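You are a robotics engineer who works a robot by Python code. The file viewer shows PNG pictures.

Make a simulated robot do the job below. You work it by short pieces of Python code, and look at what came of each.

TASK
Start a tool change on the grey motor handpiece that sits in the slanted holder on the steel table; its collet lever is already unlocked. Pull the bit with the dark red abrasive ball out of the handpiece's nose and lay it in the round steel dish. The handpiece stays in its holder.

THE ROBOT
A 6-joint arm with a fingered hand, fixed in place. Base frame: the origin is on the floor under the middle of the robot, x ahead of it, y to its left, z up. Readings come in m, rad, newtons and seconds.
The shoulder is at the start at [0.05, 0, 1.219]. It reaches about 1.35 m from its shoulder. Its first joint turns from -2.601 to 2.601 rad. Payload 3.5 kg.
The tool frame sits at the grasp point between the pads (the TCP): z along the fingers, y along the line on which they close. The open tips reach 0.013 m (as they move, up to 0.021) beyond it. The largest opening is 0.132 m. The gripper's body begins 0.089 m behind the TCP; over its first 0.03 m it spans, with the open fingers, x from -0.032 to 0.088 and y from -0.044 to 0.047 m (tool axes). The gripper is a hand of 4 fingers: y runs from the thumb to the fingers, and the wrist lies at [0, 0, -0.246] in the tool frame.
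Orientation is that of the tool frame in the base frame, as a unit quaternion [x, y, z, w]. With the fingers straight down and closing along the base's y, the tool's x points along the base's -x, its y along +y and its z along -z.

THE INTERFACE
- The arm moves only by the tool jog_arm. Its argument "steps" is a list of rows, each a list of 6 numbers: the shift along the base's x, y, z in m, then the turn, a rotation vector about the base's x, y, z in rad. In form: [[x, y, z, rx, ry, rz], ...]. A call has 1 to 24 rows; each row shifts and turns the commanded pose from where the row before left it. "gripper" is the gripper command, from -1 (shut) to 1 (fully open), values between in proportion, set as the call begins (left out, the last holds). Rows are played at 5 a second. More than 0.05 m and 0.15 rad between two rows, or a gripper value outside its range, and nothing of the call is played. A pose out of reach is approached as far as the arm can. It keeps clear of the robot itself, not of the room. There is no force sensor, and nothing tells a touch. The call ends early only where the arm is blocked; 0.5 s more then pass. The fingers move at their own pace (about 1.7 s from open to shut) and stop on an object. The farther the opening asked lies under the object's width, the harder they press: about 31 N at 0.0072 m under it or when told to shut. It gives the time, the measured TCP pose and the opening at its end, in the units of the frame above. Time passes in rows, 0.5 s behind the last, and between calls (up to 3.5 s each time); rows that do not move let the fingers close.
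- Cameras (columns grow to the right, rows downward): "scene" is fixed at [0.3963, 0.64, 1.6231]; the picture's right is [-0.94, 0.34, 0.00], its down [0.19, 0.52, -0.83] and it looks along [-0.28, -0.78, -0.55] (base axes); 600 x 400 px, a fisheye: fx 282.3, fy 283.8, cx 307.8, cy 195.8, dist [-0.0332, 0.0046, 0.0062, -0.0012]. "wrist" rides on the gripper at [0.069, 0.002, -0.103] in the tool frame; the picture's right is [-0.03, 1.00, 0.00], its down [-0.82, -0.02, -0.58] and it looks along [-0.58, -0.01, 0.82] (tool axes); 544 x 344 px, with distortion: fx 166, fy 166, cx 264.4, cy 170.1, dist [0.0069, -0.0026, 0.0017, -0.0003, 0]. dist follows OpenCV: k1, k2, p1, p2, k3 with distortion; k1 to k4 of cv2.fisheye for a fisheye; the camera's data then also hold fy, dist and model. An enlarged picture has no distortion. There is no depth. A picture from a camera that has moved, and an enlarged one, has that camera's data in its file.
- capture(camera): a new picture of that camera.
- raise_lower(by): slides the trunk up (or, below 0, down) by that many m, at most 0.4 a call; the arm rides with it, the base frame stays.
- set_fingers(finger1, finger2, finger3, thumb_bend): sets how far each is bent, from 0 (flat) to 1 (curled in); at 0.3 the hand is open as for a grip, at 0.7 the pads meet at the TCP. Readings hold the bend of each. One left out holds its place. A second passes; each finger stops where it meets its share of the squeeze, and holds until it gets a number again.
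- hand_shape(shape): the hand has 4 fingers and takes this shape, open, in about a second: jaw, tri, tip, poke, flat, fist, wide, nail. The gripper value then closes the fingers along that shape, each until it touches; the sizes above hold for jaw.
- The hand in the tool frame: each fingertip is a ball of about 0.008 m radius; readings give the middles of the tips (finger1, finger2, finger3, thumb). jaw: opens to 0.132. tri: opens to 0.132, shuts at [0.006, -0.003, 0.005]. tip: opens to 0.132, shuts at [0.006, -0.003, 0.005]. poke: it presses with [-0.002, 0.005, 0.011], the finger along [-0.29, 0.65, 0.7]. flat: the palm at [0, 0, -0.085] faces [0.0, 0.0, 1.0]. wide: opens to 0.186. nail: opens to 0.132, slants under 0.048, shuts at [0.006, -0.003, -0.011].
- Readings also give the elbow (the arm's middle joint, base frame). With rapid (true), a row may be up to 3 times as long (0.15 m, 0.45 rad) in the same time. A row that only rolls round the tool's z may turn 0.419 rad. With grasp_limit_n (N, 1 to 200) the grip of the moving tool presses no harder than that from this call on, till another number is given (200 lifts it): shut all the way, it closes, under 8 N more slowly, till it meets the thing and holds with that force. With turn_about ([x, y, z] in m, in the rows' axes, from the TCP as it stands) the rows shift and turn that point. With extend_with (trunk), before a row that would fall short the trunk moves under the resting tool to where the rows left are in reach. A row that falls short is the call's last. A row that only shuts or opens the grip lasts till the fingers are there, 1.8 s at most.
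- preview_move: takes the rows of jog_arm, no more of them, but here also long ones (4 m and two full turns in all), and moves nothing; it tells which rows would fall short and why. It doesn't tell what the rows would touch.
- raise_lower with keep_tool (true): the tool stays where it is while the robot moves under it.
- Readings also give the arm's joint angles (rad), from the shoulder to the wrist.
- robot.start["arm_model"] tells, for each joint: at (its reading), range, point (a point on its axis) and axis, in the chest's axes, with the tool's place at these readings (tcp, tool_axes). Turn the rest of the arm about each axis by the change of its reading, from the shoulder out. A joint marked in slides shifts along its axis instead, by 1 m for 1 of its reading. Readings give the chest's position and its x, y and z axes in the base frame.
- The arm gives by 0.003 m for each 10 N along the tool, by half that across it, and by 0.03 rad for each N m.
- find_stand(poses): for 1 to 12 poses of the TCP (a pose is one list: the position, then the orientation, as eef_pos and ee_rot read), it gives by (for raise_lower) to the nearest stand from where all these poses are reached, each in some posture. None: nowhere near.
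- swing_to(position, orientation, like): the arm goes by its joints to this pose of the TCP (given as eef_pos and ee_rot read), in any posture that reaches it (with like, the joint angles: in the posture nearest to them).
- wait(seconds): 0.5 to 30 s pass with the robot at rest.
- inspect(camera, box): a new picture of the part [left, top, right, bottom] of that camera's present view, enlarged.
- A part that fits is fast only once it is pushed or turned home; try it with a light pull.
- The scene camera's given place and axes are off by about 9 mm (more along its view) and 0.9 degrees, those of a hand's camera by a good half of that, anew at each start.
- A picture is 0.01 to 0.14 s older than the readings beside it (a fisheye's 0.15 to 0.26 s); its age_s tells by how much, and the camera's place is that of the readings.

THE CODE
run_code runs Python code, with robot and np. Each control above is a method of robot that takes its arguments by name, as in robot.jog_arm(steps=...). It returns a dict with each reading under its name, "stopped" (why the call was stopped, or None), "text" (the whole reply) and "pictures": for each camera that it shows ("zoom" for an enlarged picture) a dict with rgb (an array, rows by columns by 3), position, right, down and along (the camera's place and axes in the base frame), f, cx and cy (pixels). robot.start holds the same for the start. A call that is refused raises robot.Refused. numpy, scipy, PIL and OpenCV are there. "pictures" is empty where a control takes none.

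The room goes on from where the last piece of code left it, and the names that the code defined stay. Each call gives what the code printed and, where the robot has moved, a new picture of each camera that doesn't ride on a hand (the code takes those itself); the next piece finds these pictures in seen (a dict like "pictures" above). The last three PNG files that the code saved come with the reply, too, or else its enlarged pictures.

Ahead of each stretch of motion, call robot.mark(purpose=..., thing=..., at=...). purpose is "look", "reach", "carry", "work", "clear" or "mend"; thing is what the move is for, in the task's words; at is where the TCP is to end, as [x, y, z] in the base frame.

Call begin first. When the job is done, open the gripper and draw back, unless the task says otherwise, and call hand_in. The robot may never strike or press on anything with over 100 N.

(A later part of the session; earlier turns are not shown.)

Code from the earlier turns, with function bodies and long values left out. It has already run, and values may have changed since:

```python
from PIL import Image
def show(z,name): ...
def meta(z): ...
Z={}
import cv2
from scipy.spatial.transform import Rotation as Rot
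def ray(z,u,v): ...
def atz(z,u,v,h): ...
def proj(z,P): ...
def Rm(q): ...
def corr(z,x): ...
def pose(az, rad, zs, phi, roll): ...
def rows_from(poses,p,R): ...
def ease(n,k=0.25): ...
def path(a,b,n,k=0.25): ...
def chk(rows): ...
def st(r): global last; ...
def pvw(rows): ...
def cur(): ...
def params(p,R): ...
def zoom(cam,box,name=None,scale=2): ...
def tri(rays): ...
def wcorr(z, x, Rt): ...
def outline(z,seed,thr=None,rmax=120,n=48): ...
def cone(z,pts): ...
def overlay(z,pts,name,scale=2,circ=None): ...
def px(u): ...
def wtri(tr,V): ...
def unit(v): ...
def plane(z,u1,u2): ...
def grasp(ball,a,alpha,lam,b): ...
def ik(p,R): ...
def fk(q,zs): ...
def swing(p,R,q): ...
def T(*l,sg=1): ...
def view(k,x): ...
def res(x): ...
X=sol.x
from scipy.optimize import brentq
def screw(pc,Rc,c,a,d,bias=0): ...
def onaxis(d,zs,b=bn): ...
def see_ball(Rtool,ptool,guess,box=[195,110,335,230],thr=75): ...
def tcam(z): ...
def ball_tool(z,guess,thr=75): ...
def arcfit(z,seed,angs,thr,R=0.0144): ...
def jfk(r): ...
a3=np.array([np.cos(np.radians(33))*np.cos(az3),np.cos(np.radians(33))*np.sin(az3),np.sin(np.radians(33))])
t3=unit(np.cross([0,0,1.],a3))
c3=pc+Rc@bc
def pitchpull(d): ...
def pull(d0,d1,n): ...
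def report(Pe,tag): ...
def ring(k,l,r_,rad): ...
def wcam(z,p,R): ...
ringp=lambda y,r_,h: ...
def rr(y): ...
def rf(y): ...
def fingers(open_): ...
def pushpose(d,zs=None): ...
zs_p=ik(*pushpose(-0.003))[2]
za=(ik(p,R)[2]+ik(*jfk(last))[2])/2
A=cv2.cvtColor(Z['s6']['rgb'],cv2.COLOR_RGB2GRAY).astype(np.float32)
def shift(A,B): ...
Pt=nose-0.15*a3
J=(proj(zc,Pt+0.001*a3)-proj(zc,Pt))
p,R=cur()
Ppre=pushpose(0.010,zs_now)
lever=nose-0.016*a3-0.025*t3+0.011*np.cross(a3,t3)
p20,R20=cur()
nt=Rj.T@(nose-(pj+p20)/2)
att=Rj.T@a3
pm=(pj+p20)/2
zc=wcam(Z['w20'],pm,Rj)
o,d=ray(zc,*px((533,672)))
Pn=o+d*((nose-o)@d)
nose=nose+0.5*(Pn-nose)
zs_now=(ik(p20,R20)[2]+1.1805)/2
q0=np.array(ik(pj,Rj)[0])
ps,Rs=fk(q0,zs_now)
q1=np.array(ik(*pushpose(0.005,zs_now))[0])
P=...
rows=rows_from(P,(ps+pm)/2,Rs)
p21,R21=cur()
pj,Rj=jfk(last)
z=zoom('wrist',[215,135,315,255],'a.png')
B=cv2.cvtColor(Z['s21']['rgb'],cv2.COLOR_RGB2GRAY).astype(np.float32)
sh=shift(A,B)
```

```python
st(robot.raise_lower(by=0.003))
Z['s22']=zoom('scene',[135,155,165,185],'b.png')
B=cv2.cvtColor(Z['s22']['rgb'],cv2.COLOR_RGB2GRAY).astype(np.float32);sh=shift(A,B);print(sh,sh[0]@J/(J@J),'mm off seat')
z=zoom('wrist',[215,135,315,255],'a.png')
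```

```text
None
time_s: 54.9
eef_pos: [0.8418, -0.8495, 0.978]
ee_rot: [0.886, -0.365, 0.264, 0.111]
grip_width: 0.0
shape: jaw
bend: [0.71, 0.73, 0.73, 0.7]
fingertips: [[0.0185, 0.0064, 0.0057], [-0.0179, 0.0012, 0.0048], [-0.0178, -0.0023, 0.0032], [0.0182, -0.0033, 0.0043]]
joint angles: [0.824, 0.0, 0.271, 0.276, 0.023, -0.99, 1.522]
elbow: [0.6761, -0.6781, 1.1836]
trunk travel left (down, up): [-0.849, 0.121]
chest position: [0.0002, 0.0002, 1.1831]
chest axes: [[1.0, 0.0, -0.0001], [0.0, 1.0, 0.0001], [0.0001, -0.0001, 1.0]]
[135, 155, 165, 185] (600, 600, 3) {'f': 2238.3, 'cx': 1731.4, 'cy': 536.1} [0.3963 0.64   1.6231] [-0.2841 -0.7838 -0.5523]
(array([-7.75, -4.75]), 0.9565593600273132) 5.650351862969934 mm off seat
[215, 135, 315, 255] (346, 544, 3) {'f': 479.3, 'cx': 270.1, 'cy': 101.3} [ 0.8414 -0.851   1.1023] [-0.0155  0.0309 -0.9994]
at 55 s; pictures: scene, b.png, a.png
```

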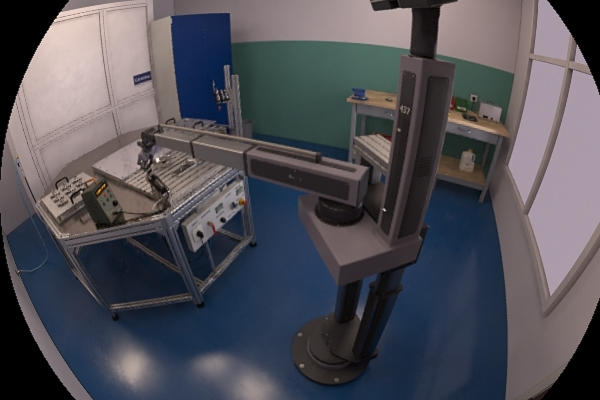

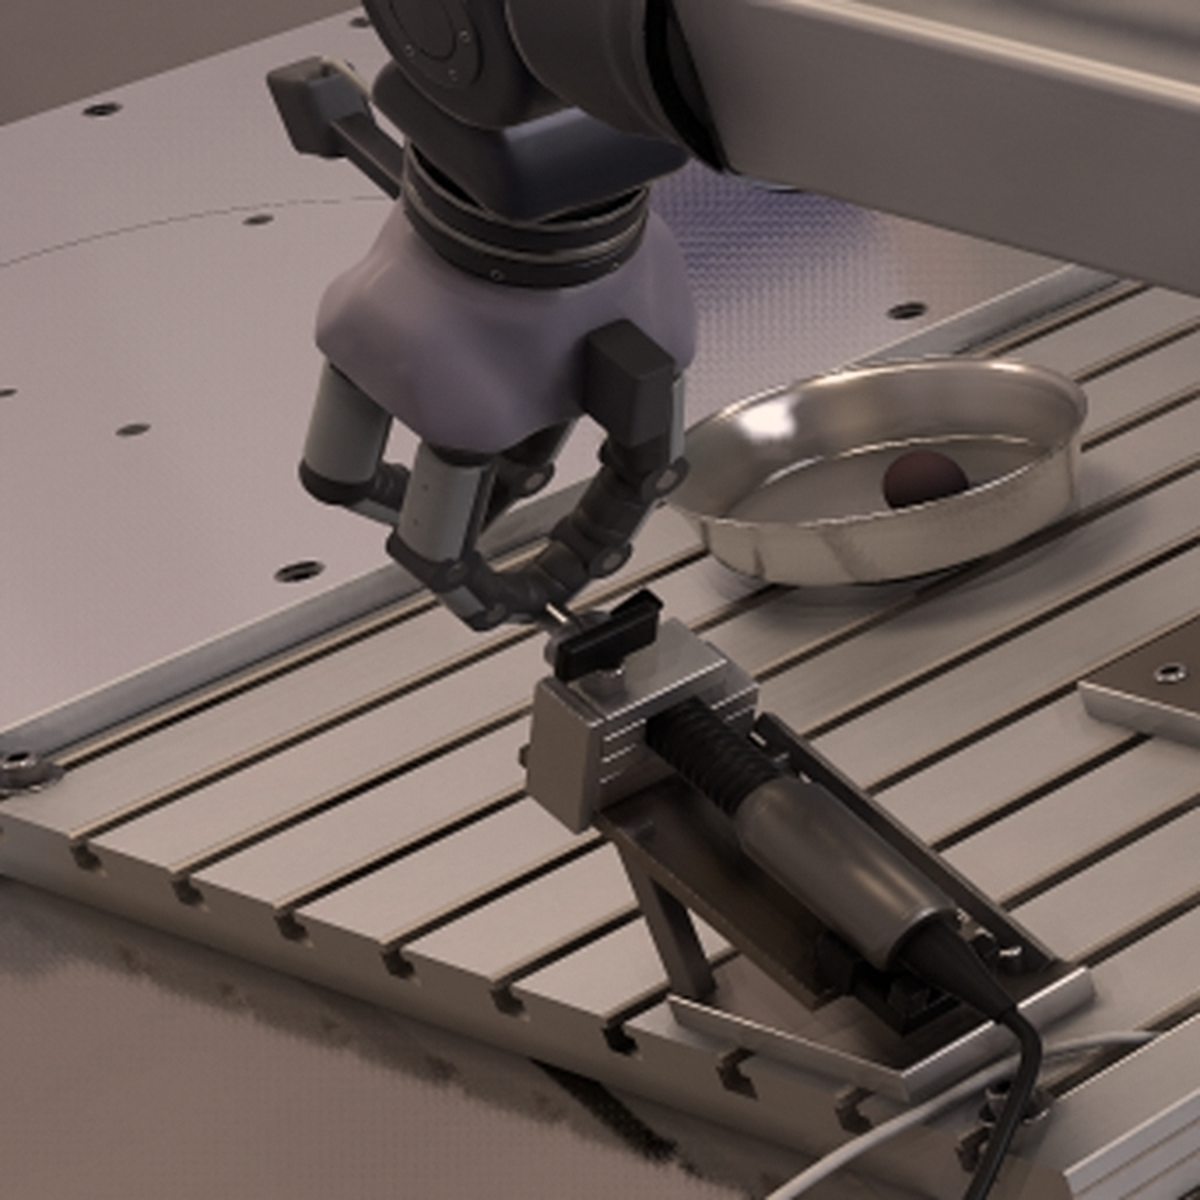

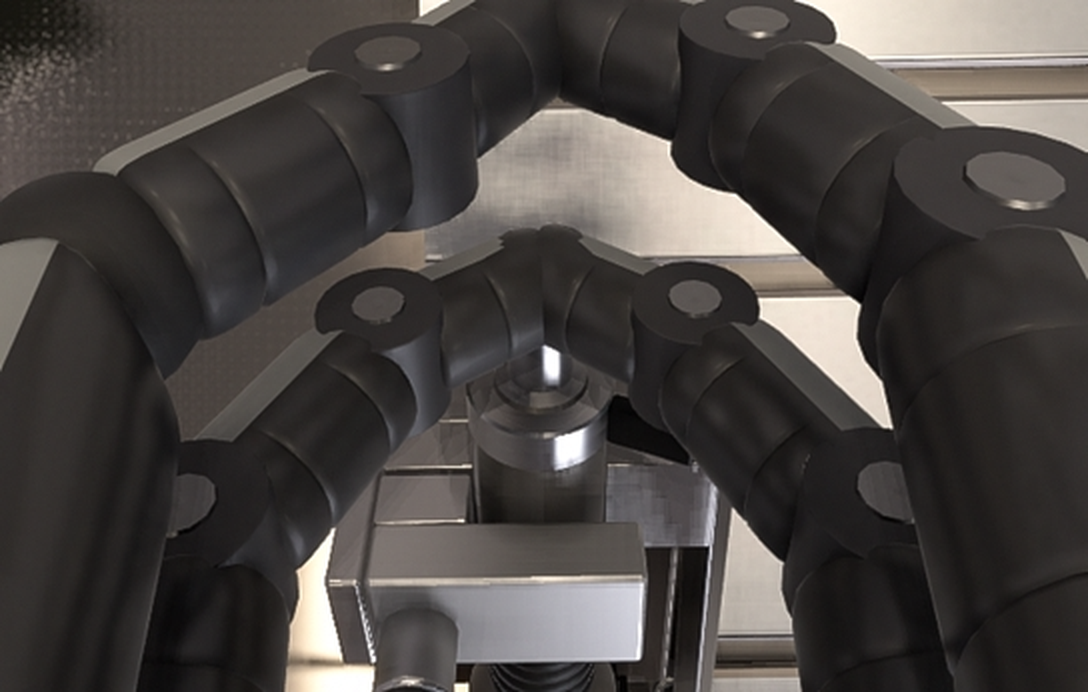

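```python
t=robot.preview_move(steps=[[0]*6])['text'];print(t)
p,R=cur();pj,Rj=jfk(last)
for f in last['fingertips']: print(p+R@np.array(f),pj+Rj@np.array(f))
print('planned end + 3 mm up',[np.round(P[-1][0]+P[-1][1]@np.array(f)+[0,0,0.003],4) for f in last['fingertips']])
for th in(0.0,):
    print(robot.preview_move(steps=[[0,0,0,0,0,0]]*2)['text'])
```

```text
every row is in reach
fingertips at the last pose, as now bent (base frame): [[0.848, -0.864, 0.982], [0.829, -0.838, 0.964], [0.832, -0.835, 0.965], [0.853, -0.857, 0.984]]
[ 0.8505 -0.8671  0.9834] [ 0.852  -0.8677  0.9823]
[ 0.8322 -0.8417  0.9642] [ 0.8337 -0.8422  0.963 ]
[ 0.8341 -0.8386  0.9655] [ 0.8356 -0.8392  0.9644]
[ 0.8566 -0.8595  0.9844] [ 0.8581 -0.8601  0.9832]
planned end + 3 mm up [array([ 0.8471, -0.861 ,  0.9796]), array([ 0.8288, -0.8351,  0.961 ]), array([ 0.8307, -0.8321,  0.9624]), array([ 0.8533, -0.8535,  0.9806])]
every row is in reach
fingertips at the last pose, as now bent (base frame): [[0.848, -0.864, 0.982], [0.829, -0.838, 0.964], [0.832, -0.835, 0.965], [0.853, -0.857, 0.984]]
at 55 s; pictures: scene
```

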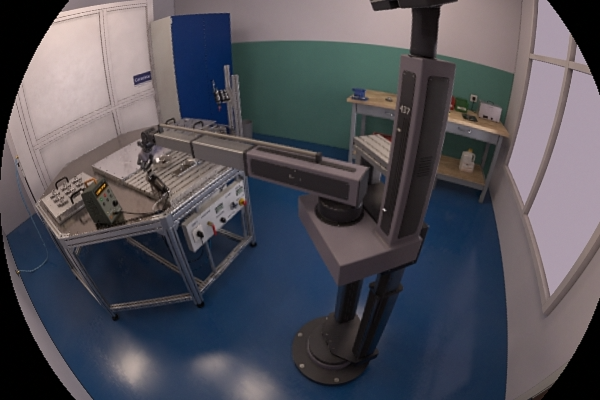

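```python
def along(d0,d1):
    zs_=zs_now+0.003
    return rows_from([pushpose(d0+(d1-d0)*t,zs_) for t in(0.5,1.0)],*pushpose(d0,zs_))
def seat(tag):
    Z[tag]=zoom('scene',[135,155,165,185],'b.png')
    B=cv2.cvtColor(Z[tag]['rgb'],cv2.COLOR_RGB2GRAY).astype(np.float32);sh=shift(A,B);off=sh[0]@J/(J@J);print(sh,off,'mm off seat')
    t=robot.preview_move(steps=[[0]*6])['text'];C=np.array(eval(t.split('base frame): ')[1].split('\n')[0]));p,R=cur();pj,Rj=jfk(last)
    M=np.mean([(p+R@np.array(f)+pj+Rj@np.array(f))/2 for f in last['fingertips']],axis=0);print('lag along',(M-C.mean(0))@a3,'up',(M-C.mean(0))@np.cross(a3,t3));return off
rows=along(-0.008,-0.0112);print(pvw(rows))
st(robot.jog_arm(steps=rows));off=seat('s23')
z=zoom('wrist',[215,135,315,255],'a.png')
```

```text
every row is in reach
None
time_s: 55.7
eef_pos: [0.841, -0.8484, 0.9768]
ee_rot: [0.887, -0.366, 0.261, 0.108]
grip_width: 0.0
shape: jaw
bend: [0.71, 0.73, 0.73, 0.7]
fingertips: [[0.0185, 0.0064, 0.0057], [-0.019, 0.0, 0.0044], [-0.0178, -0.0023, 0.0032], [0.0182, -0.0033, 0.0043]]
joint angles: [0.826, 0.0, 0.271, 0.276, 0.024, -0.998, 1.522]
elbow: [0.6785, -0.6827, 1.1851]
joints allow a turn about the tool's z of: [1.396, -4.538]
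trunk travel left (down, up): [-0.849, 0.121]
chest position: [-0.0, 0.0003, 1.1832]
chest axes: [[1.0, 0.0, 0.0001], [0.0, 1.0, 0.0], [-0.0001, 0.0, 1.0]]
[135, 155, 165, 185] (600, 600, 3) {'f': 2238.3, 'cx': 1731.4, 'cy': 536.1} [0.3963 0.64   1.6231] [-0.2841 -0.7838 -0.5523]
(array([-7.75, -4.25]), 0.9575752019882202) 5.444500632541633 mm off seat
lag along 0.005224797570955355 up -0.0023399056407508202
[215, 135, 315, 255] (346, 544, 3) {'f': 479.3, 'cx': 270.1, 'cy': 101.3} [ 0.8404 -0.8511  1.1003] [-0.0211  0.0402 -0.999 ]
at 56 s; pictures: scene, b.png, a.png
```

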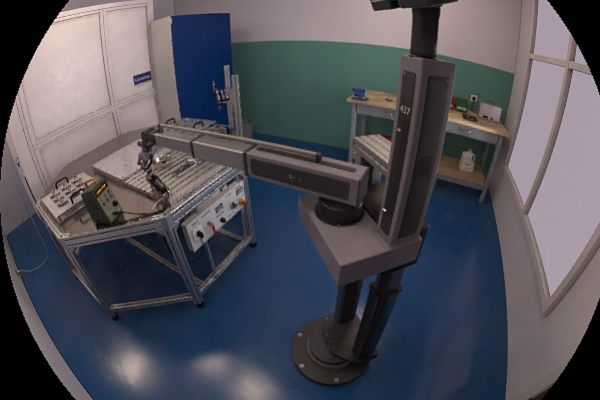

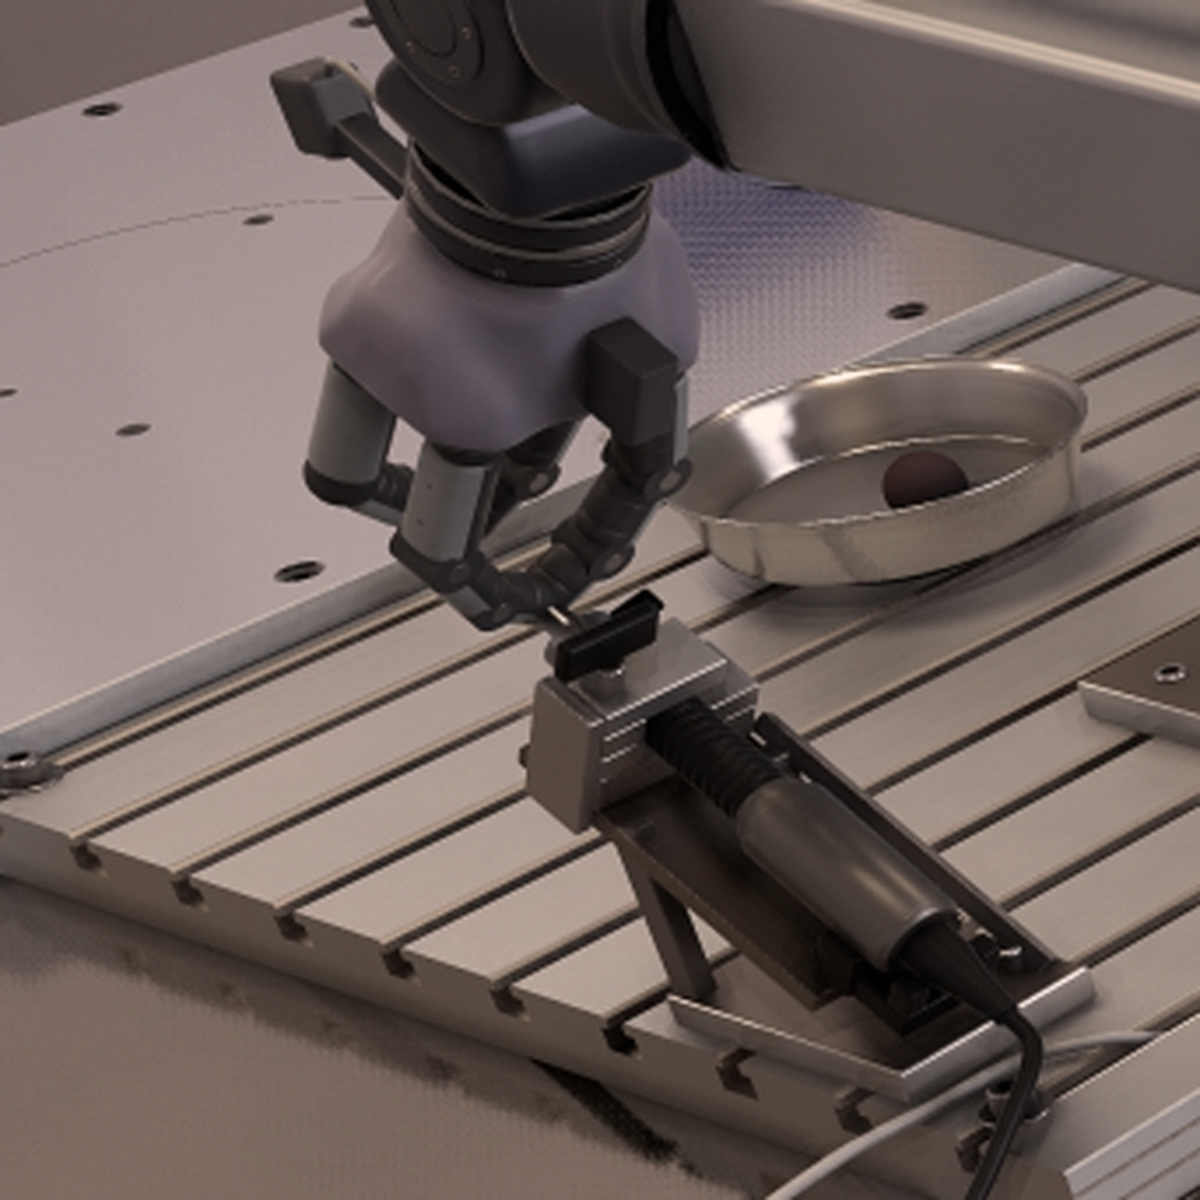

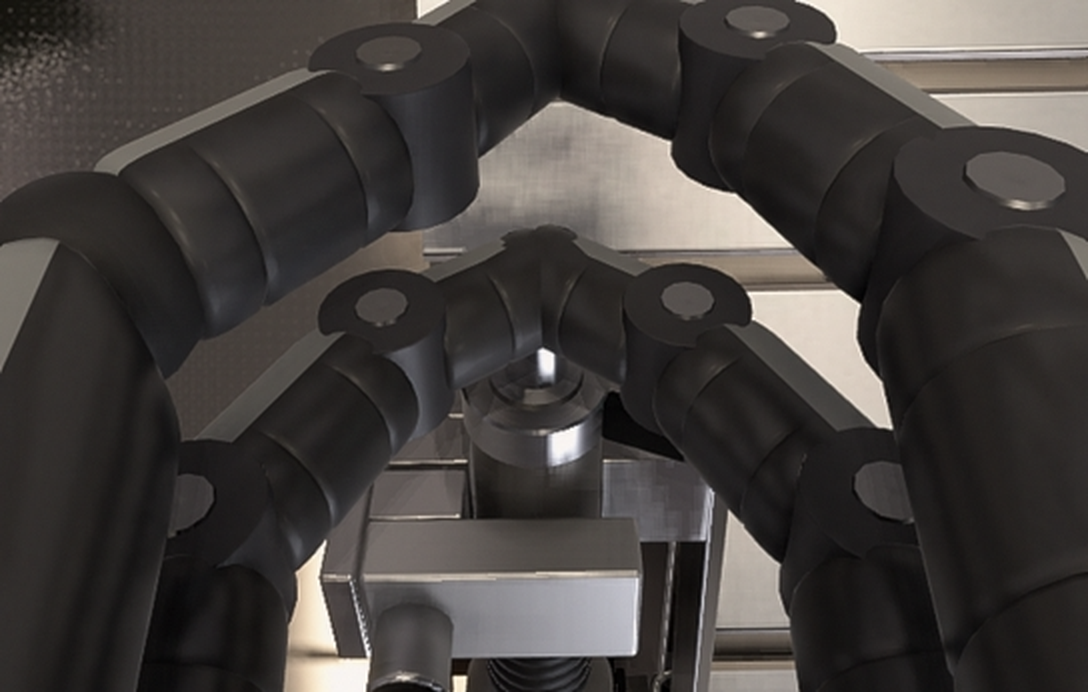

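```python
zs_=zs_now+0.003;ps,Rs=pushpose(-0.008,zs_);q0=np.array(ik(ps,Rs)[0]);q1=q0.copy();q1[5]=-0.42;q1[2]-=0.04;q1[3]-=0.04
P=[]
for t,t2 in zip(ease(8,0.25),np.r_[0,0,0,ease(5,0.3)]):
    q=q0.copy();q[5]+=(q1[5]-q0[5])*t;q[2:4]+=(q1[2:4]-q0[2:4])*t2;P.append(fk(q,zs_-0.001*t))
rows=rows_from(P,ps,Rs);print(chk(rows),pvw(rows))
robot.mark(purpose='clear',thing='grey motor handpiece',at=[float(v) for v in P[-1][0]])
st(robot.jog_arm(steps=rows,gripper=1))
off=seat('s24')
Z['s24b']=zoom('scene',[90,120,215,235],'a.png')
W=robot.capture(camera='wrist')['pictures']['wrist'];Image.fromarray(W['rgb']).resize((1088,688),Image.LANCZOS).save('c.png')
```

```text
(np.float64(0.024842006981022693), np.float64(0.10129486084868233)) every row is in reach
None
time_s: 57.5
eef_pos: [0.8611, -0.8707, 1.064]
ee_rot: [0.797, -0.331, 0.462, 0.204]
grip_width: 0.1319
shape: jaw
bend: [0.3, 0.3, 0.3, 0.3]
fingertips: [[0.0178, 0.0728, 0.0051], [-0.018, 0.0736, 0.0046], [-0.0182, -0.0737, 0.0048], [0.0174, -0.0736, 0.0058]]
joint angles: [0.824, 0.0, 0.244, 0.25, 0.026, -0.51, 1.517]
elbow: [0.6468, -0.642, 1.1831]
out of reach, approached as far as the arm can: row 7 (row 7: the arm can't take that pose from this posture; short by 0.018 m and 0.087 rad)
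joints allow a turn about the tool's z of: [1.396, -4.538]
trunk travel left (down, up): [-0.849, 0.121]
chest position: [0.0001, 0.0003, 1.1836]
chest axes: [[1.0, 0.0, 0.0], [0.0, 1.0, 0.0], [0.0, 0.0, 1.0]]
[135, 155, 165, 185] (600, 600, 3) {'f': 2238.3, 'cx': 1731.4, 'cy': 536.1} [0.3963 0.64   1.6231] [-0.2841 -0.7838 -0.5523]
(array([-7.75, -4.5 ]), 0.9582011103630066) 5.547426247755784 mm off seat
lag along -0.0012544622877533602 up -0.0026751874050267997
[90, 120, 215, 235] (600, 600, 3) {'f': 863.2, 'cx': 895.8, 'cy': 376.9} [0.3963 0.64   1.6231] [-0.2841 -0.7838 -0.5523]
at 57 s; pictures: scene, b.png, a.png, c.png
```

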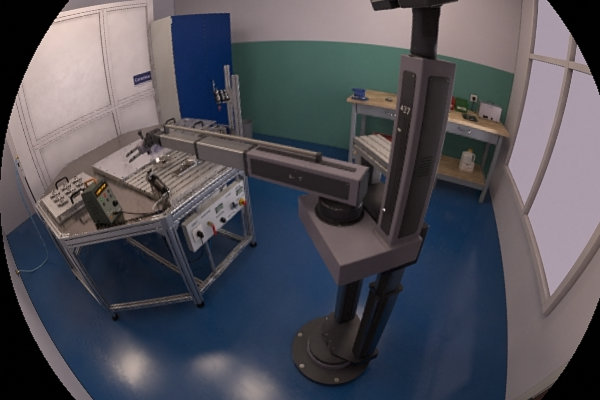

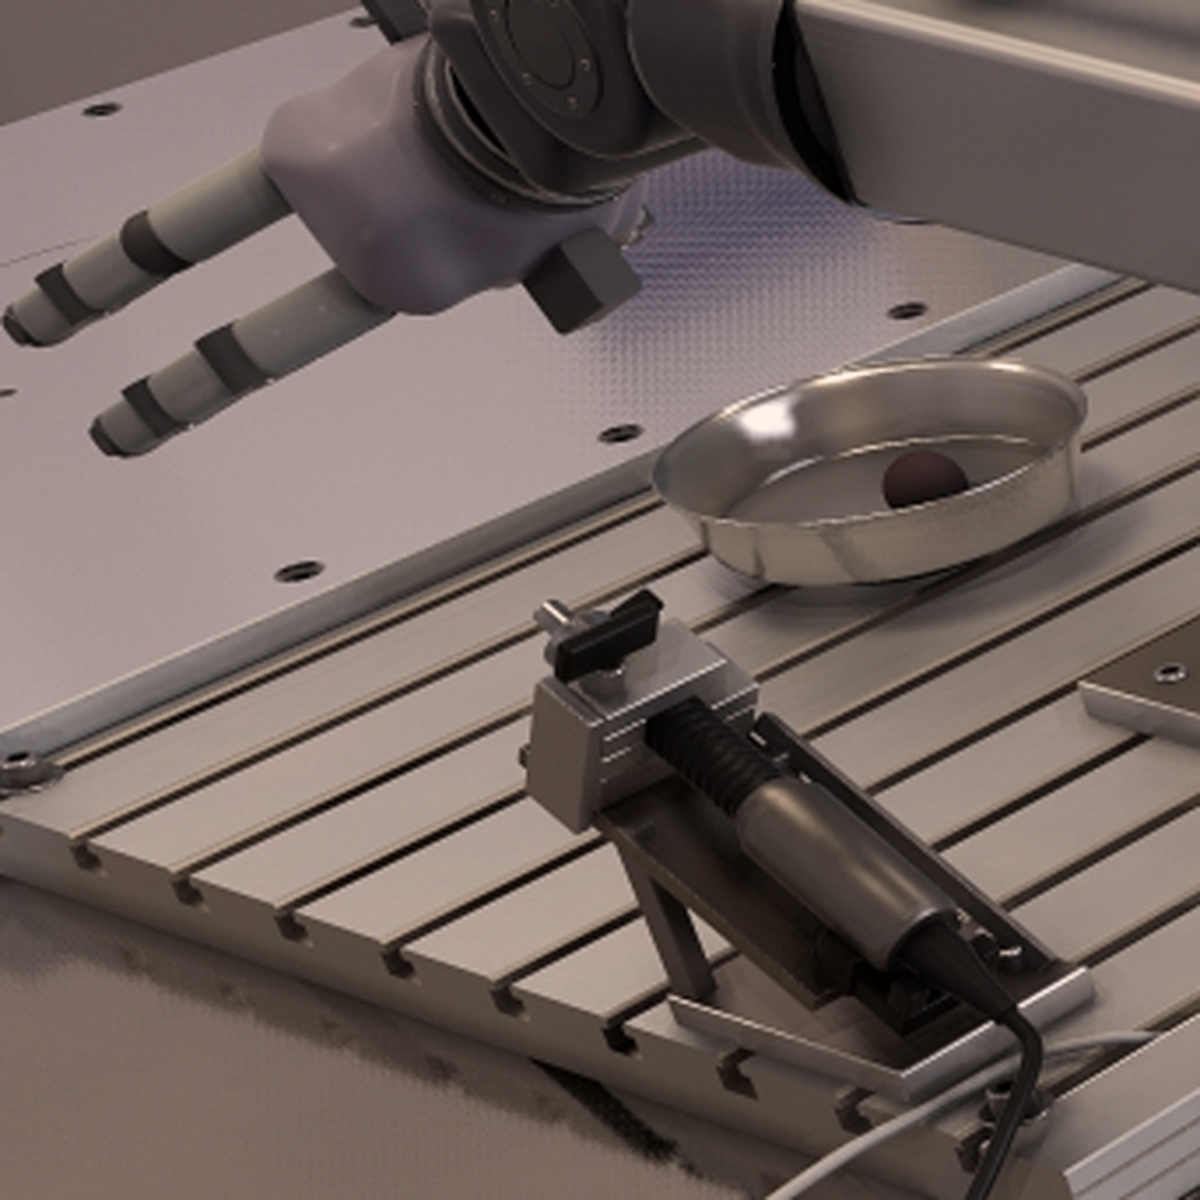

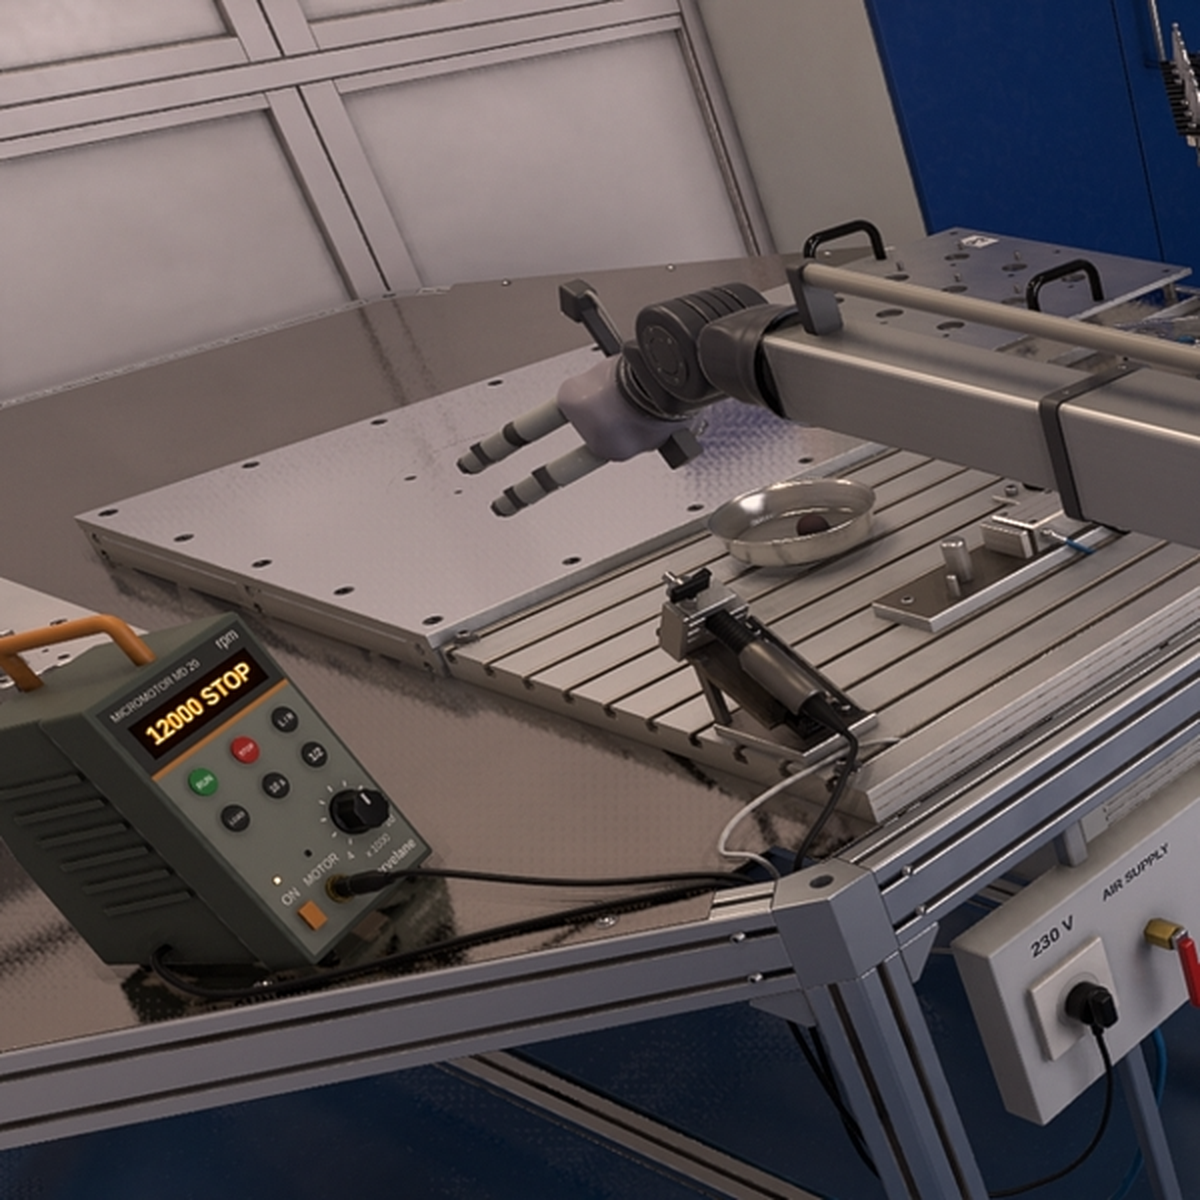

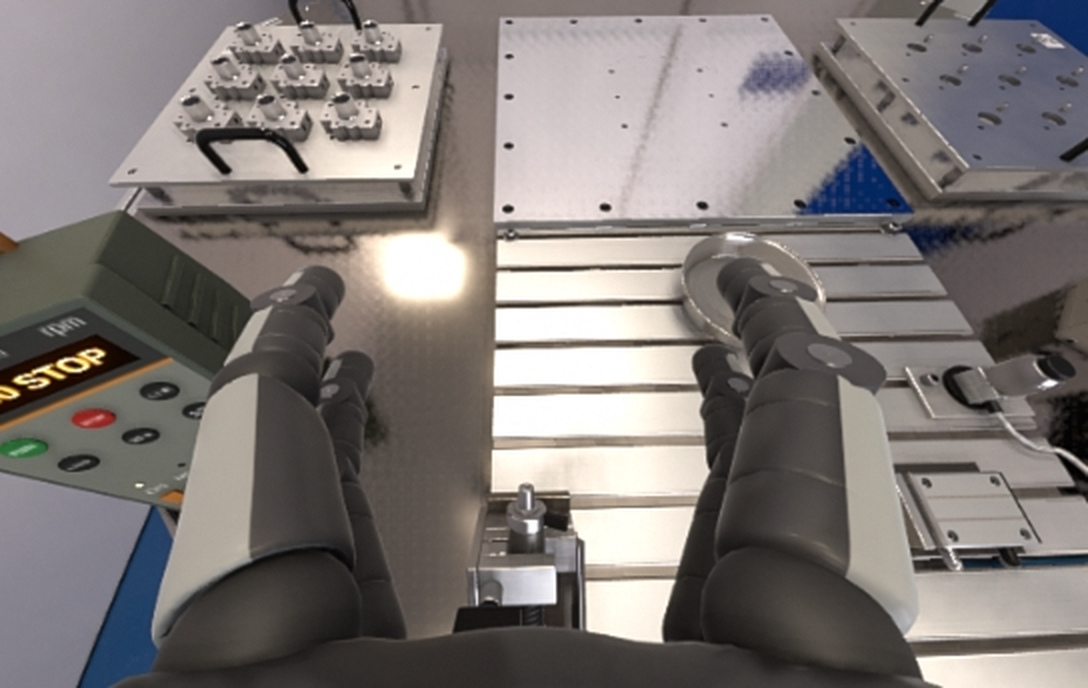

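```python
p,R=cur()
robot.mark(purpose='clear',thing='grey motor handpiece',at=[float(p[0]),float(p[1]),float(p[2]+0.08)])
st(robot.raise_lower(by=0.08))
Z['s25']=zoom('scene',[135,152,180,197],'a.png')
```

```text
None
time_s: 58.9
eef_pos: [0.8601, -0.8704, 1.1444]
ee_rot: [0.797, -0.331, 0.464, 0.203]
grip_width: 0.1319
shape: jaw
bend: [0.3, 0.3, 0.3, 0.3]
fingertips: [[0.0178, 0.0728, 0.0051], [-0.018, 0.0736, 0.0046], [-0.0182, -0.0737, 0.0048], [0.0174, -0.0736, 0.0058]]
joint angles: [0.824, 0.0, 0.244, 0.25, 0.03, -0.511, 1.517]
elbow: [0.644, -0.641, 1.2649]
trunk travel left (down, up): [-0.929, 0.041]
chest position: [-0.0, -0.0007, 1.2645]
chest axes: [[1.0, 0.0, -0.0001], [0.0, 1.0, 0.0001], [0.0001, -0.0001, 1.0]]
[135, 152, 180, 197] (600, 600, 3) {'f': 2238.3, 'cx': 1654.6, 'cy': 497.7} [0.3963 0.64   1.6231] [-0.2841 -0.7838 -0.5523]
at 59 s; pictures: scene, a.png
```

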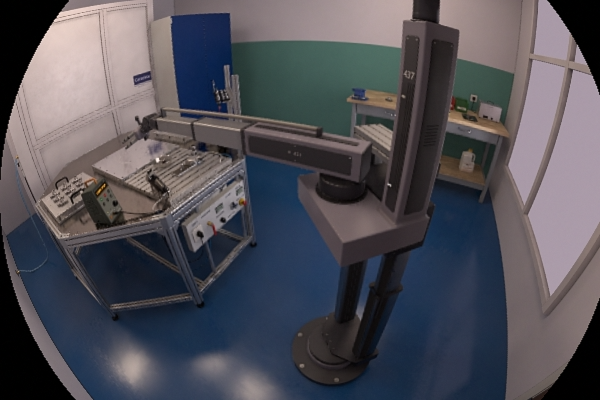

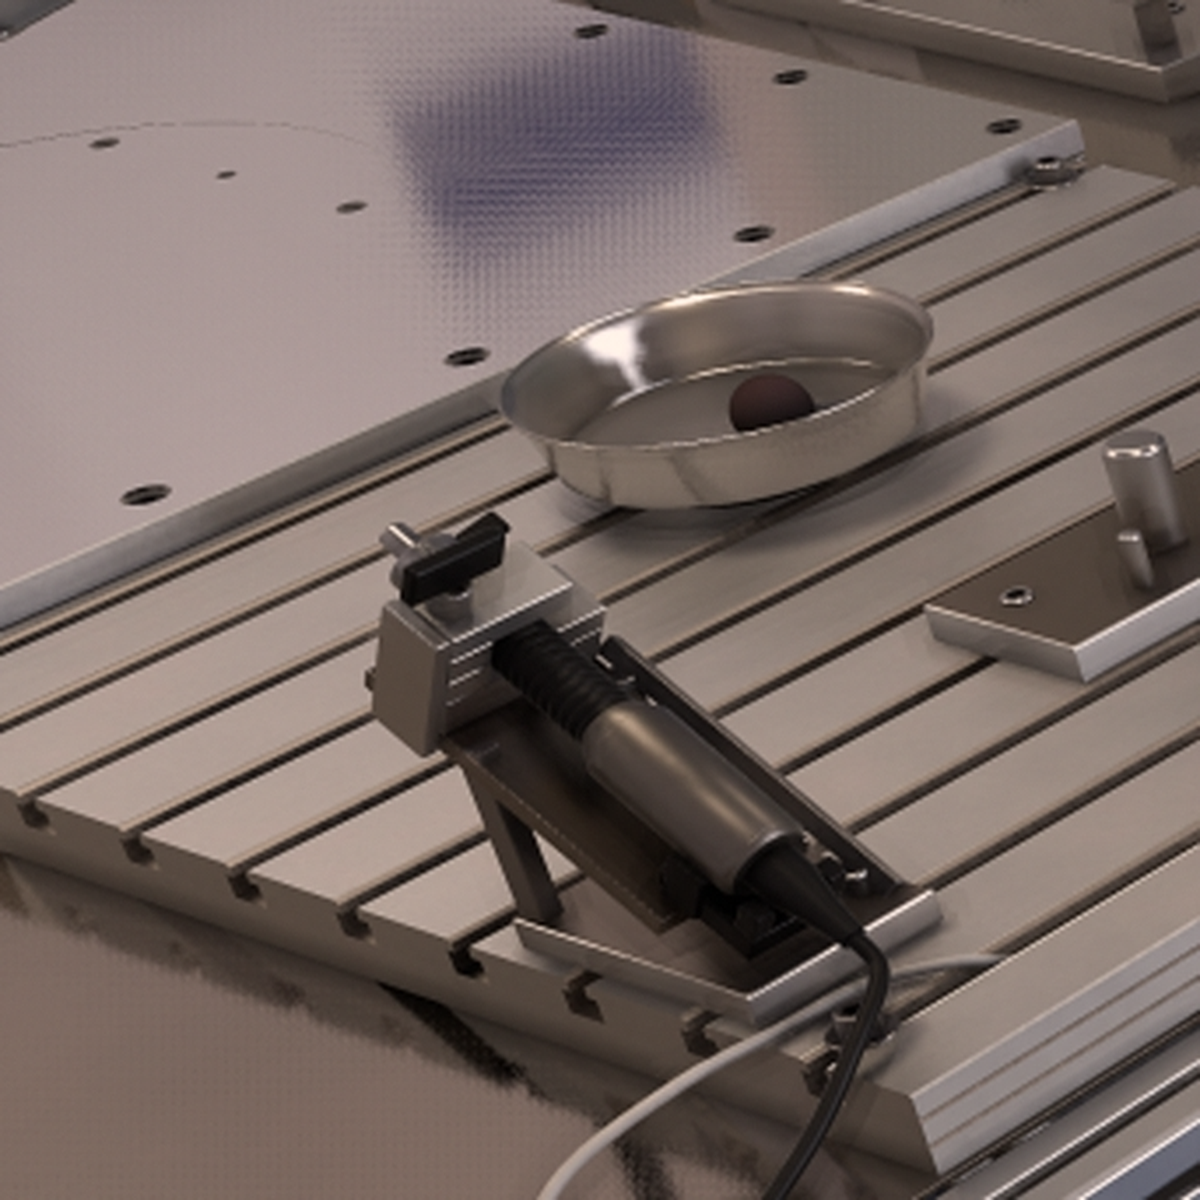

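Request:
hand_in()

```text
Handed in.
```

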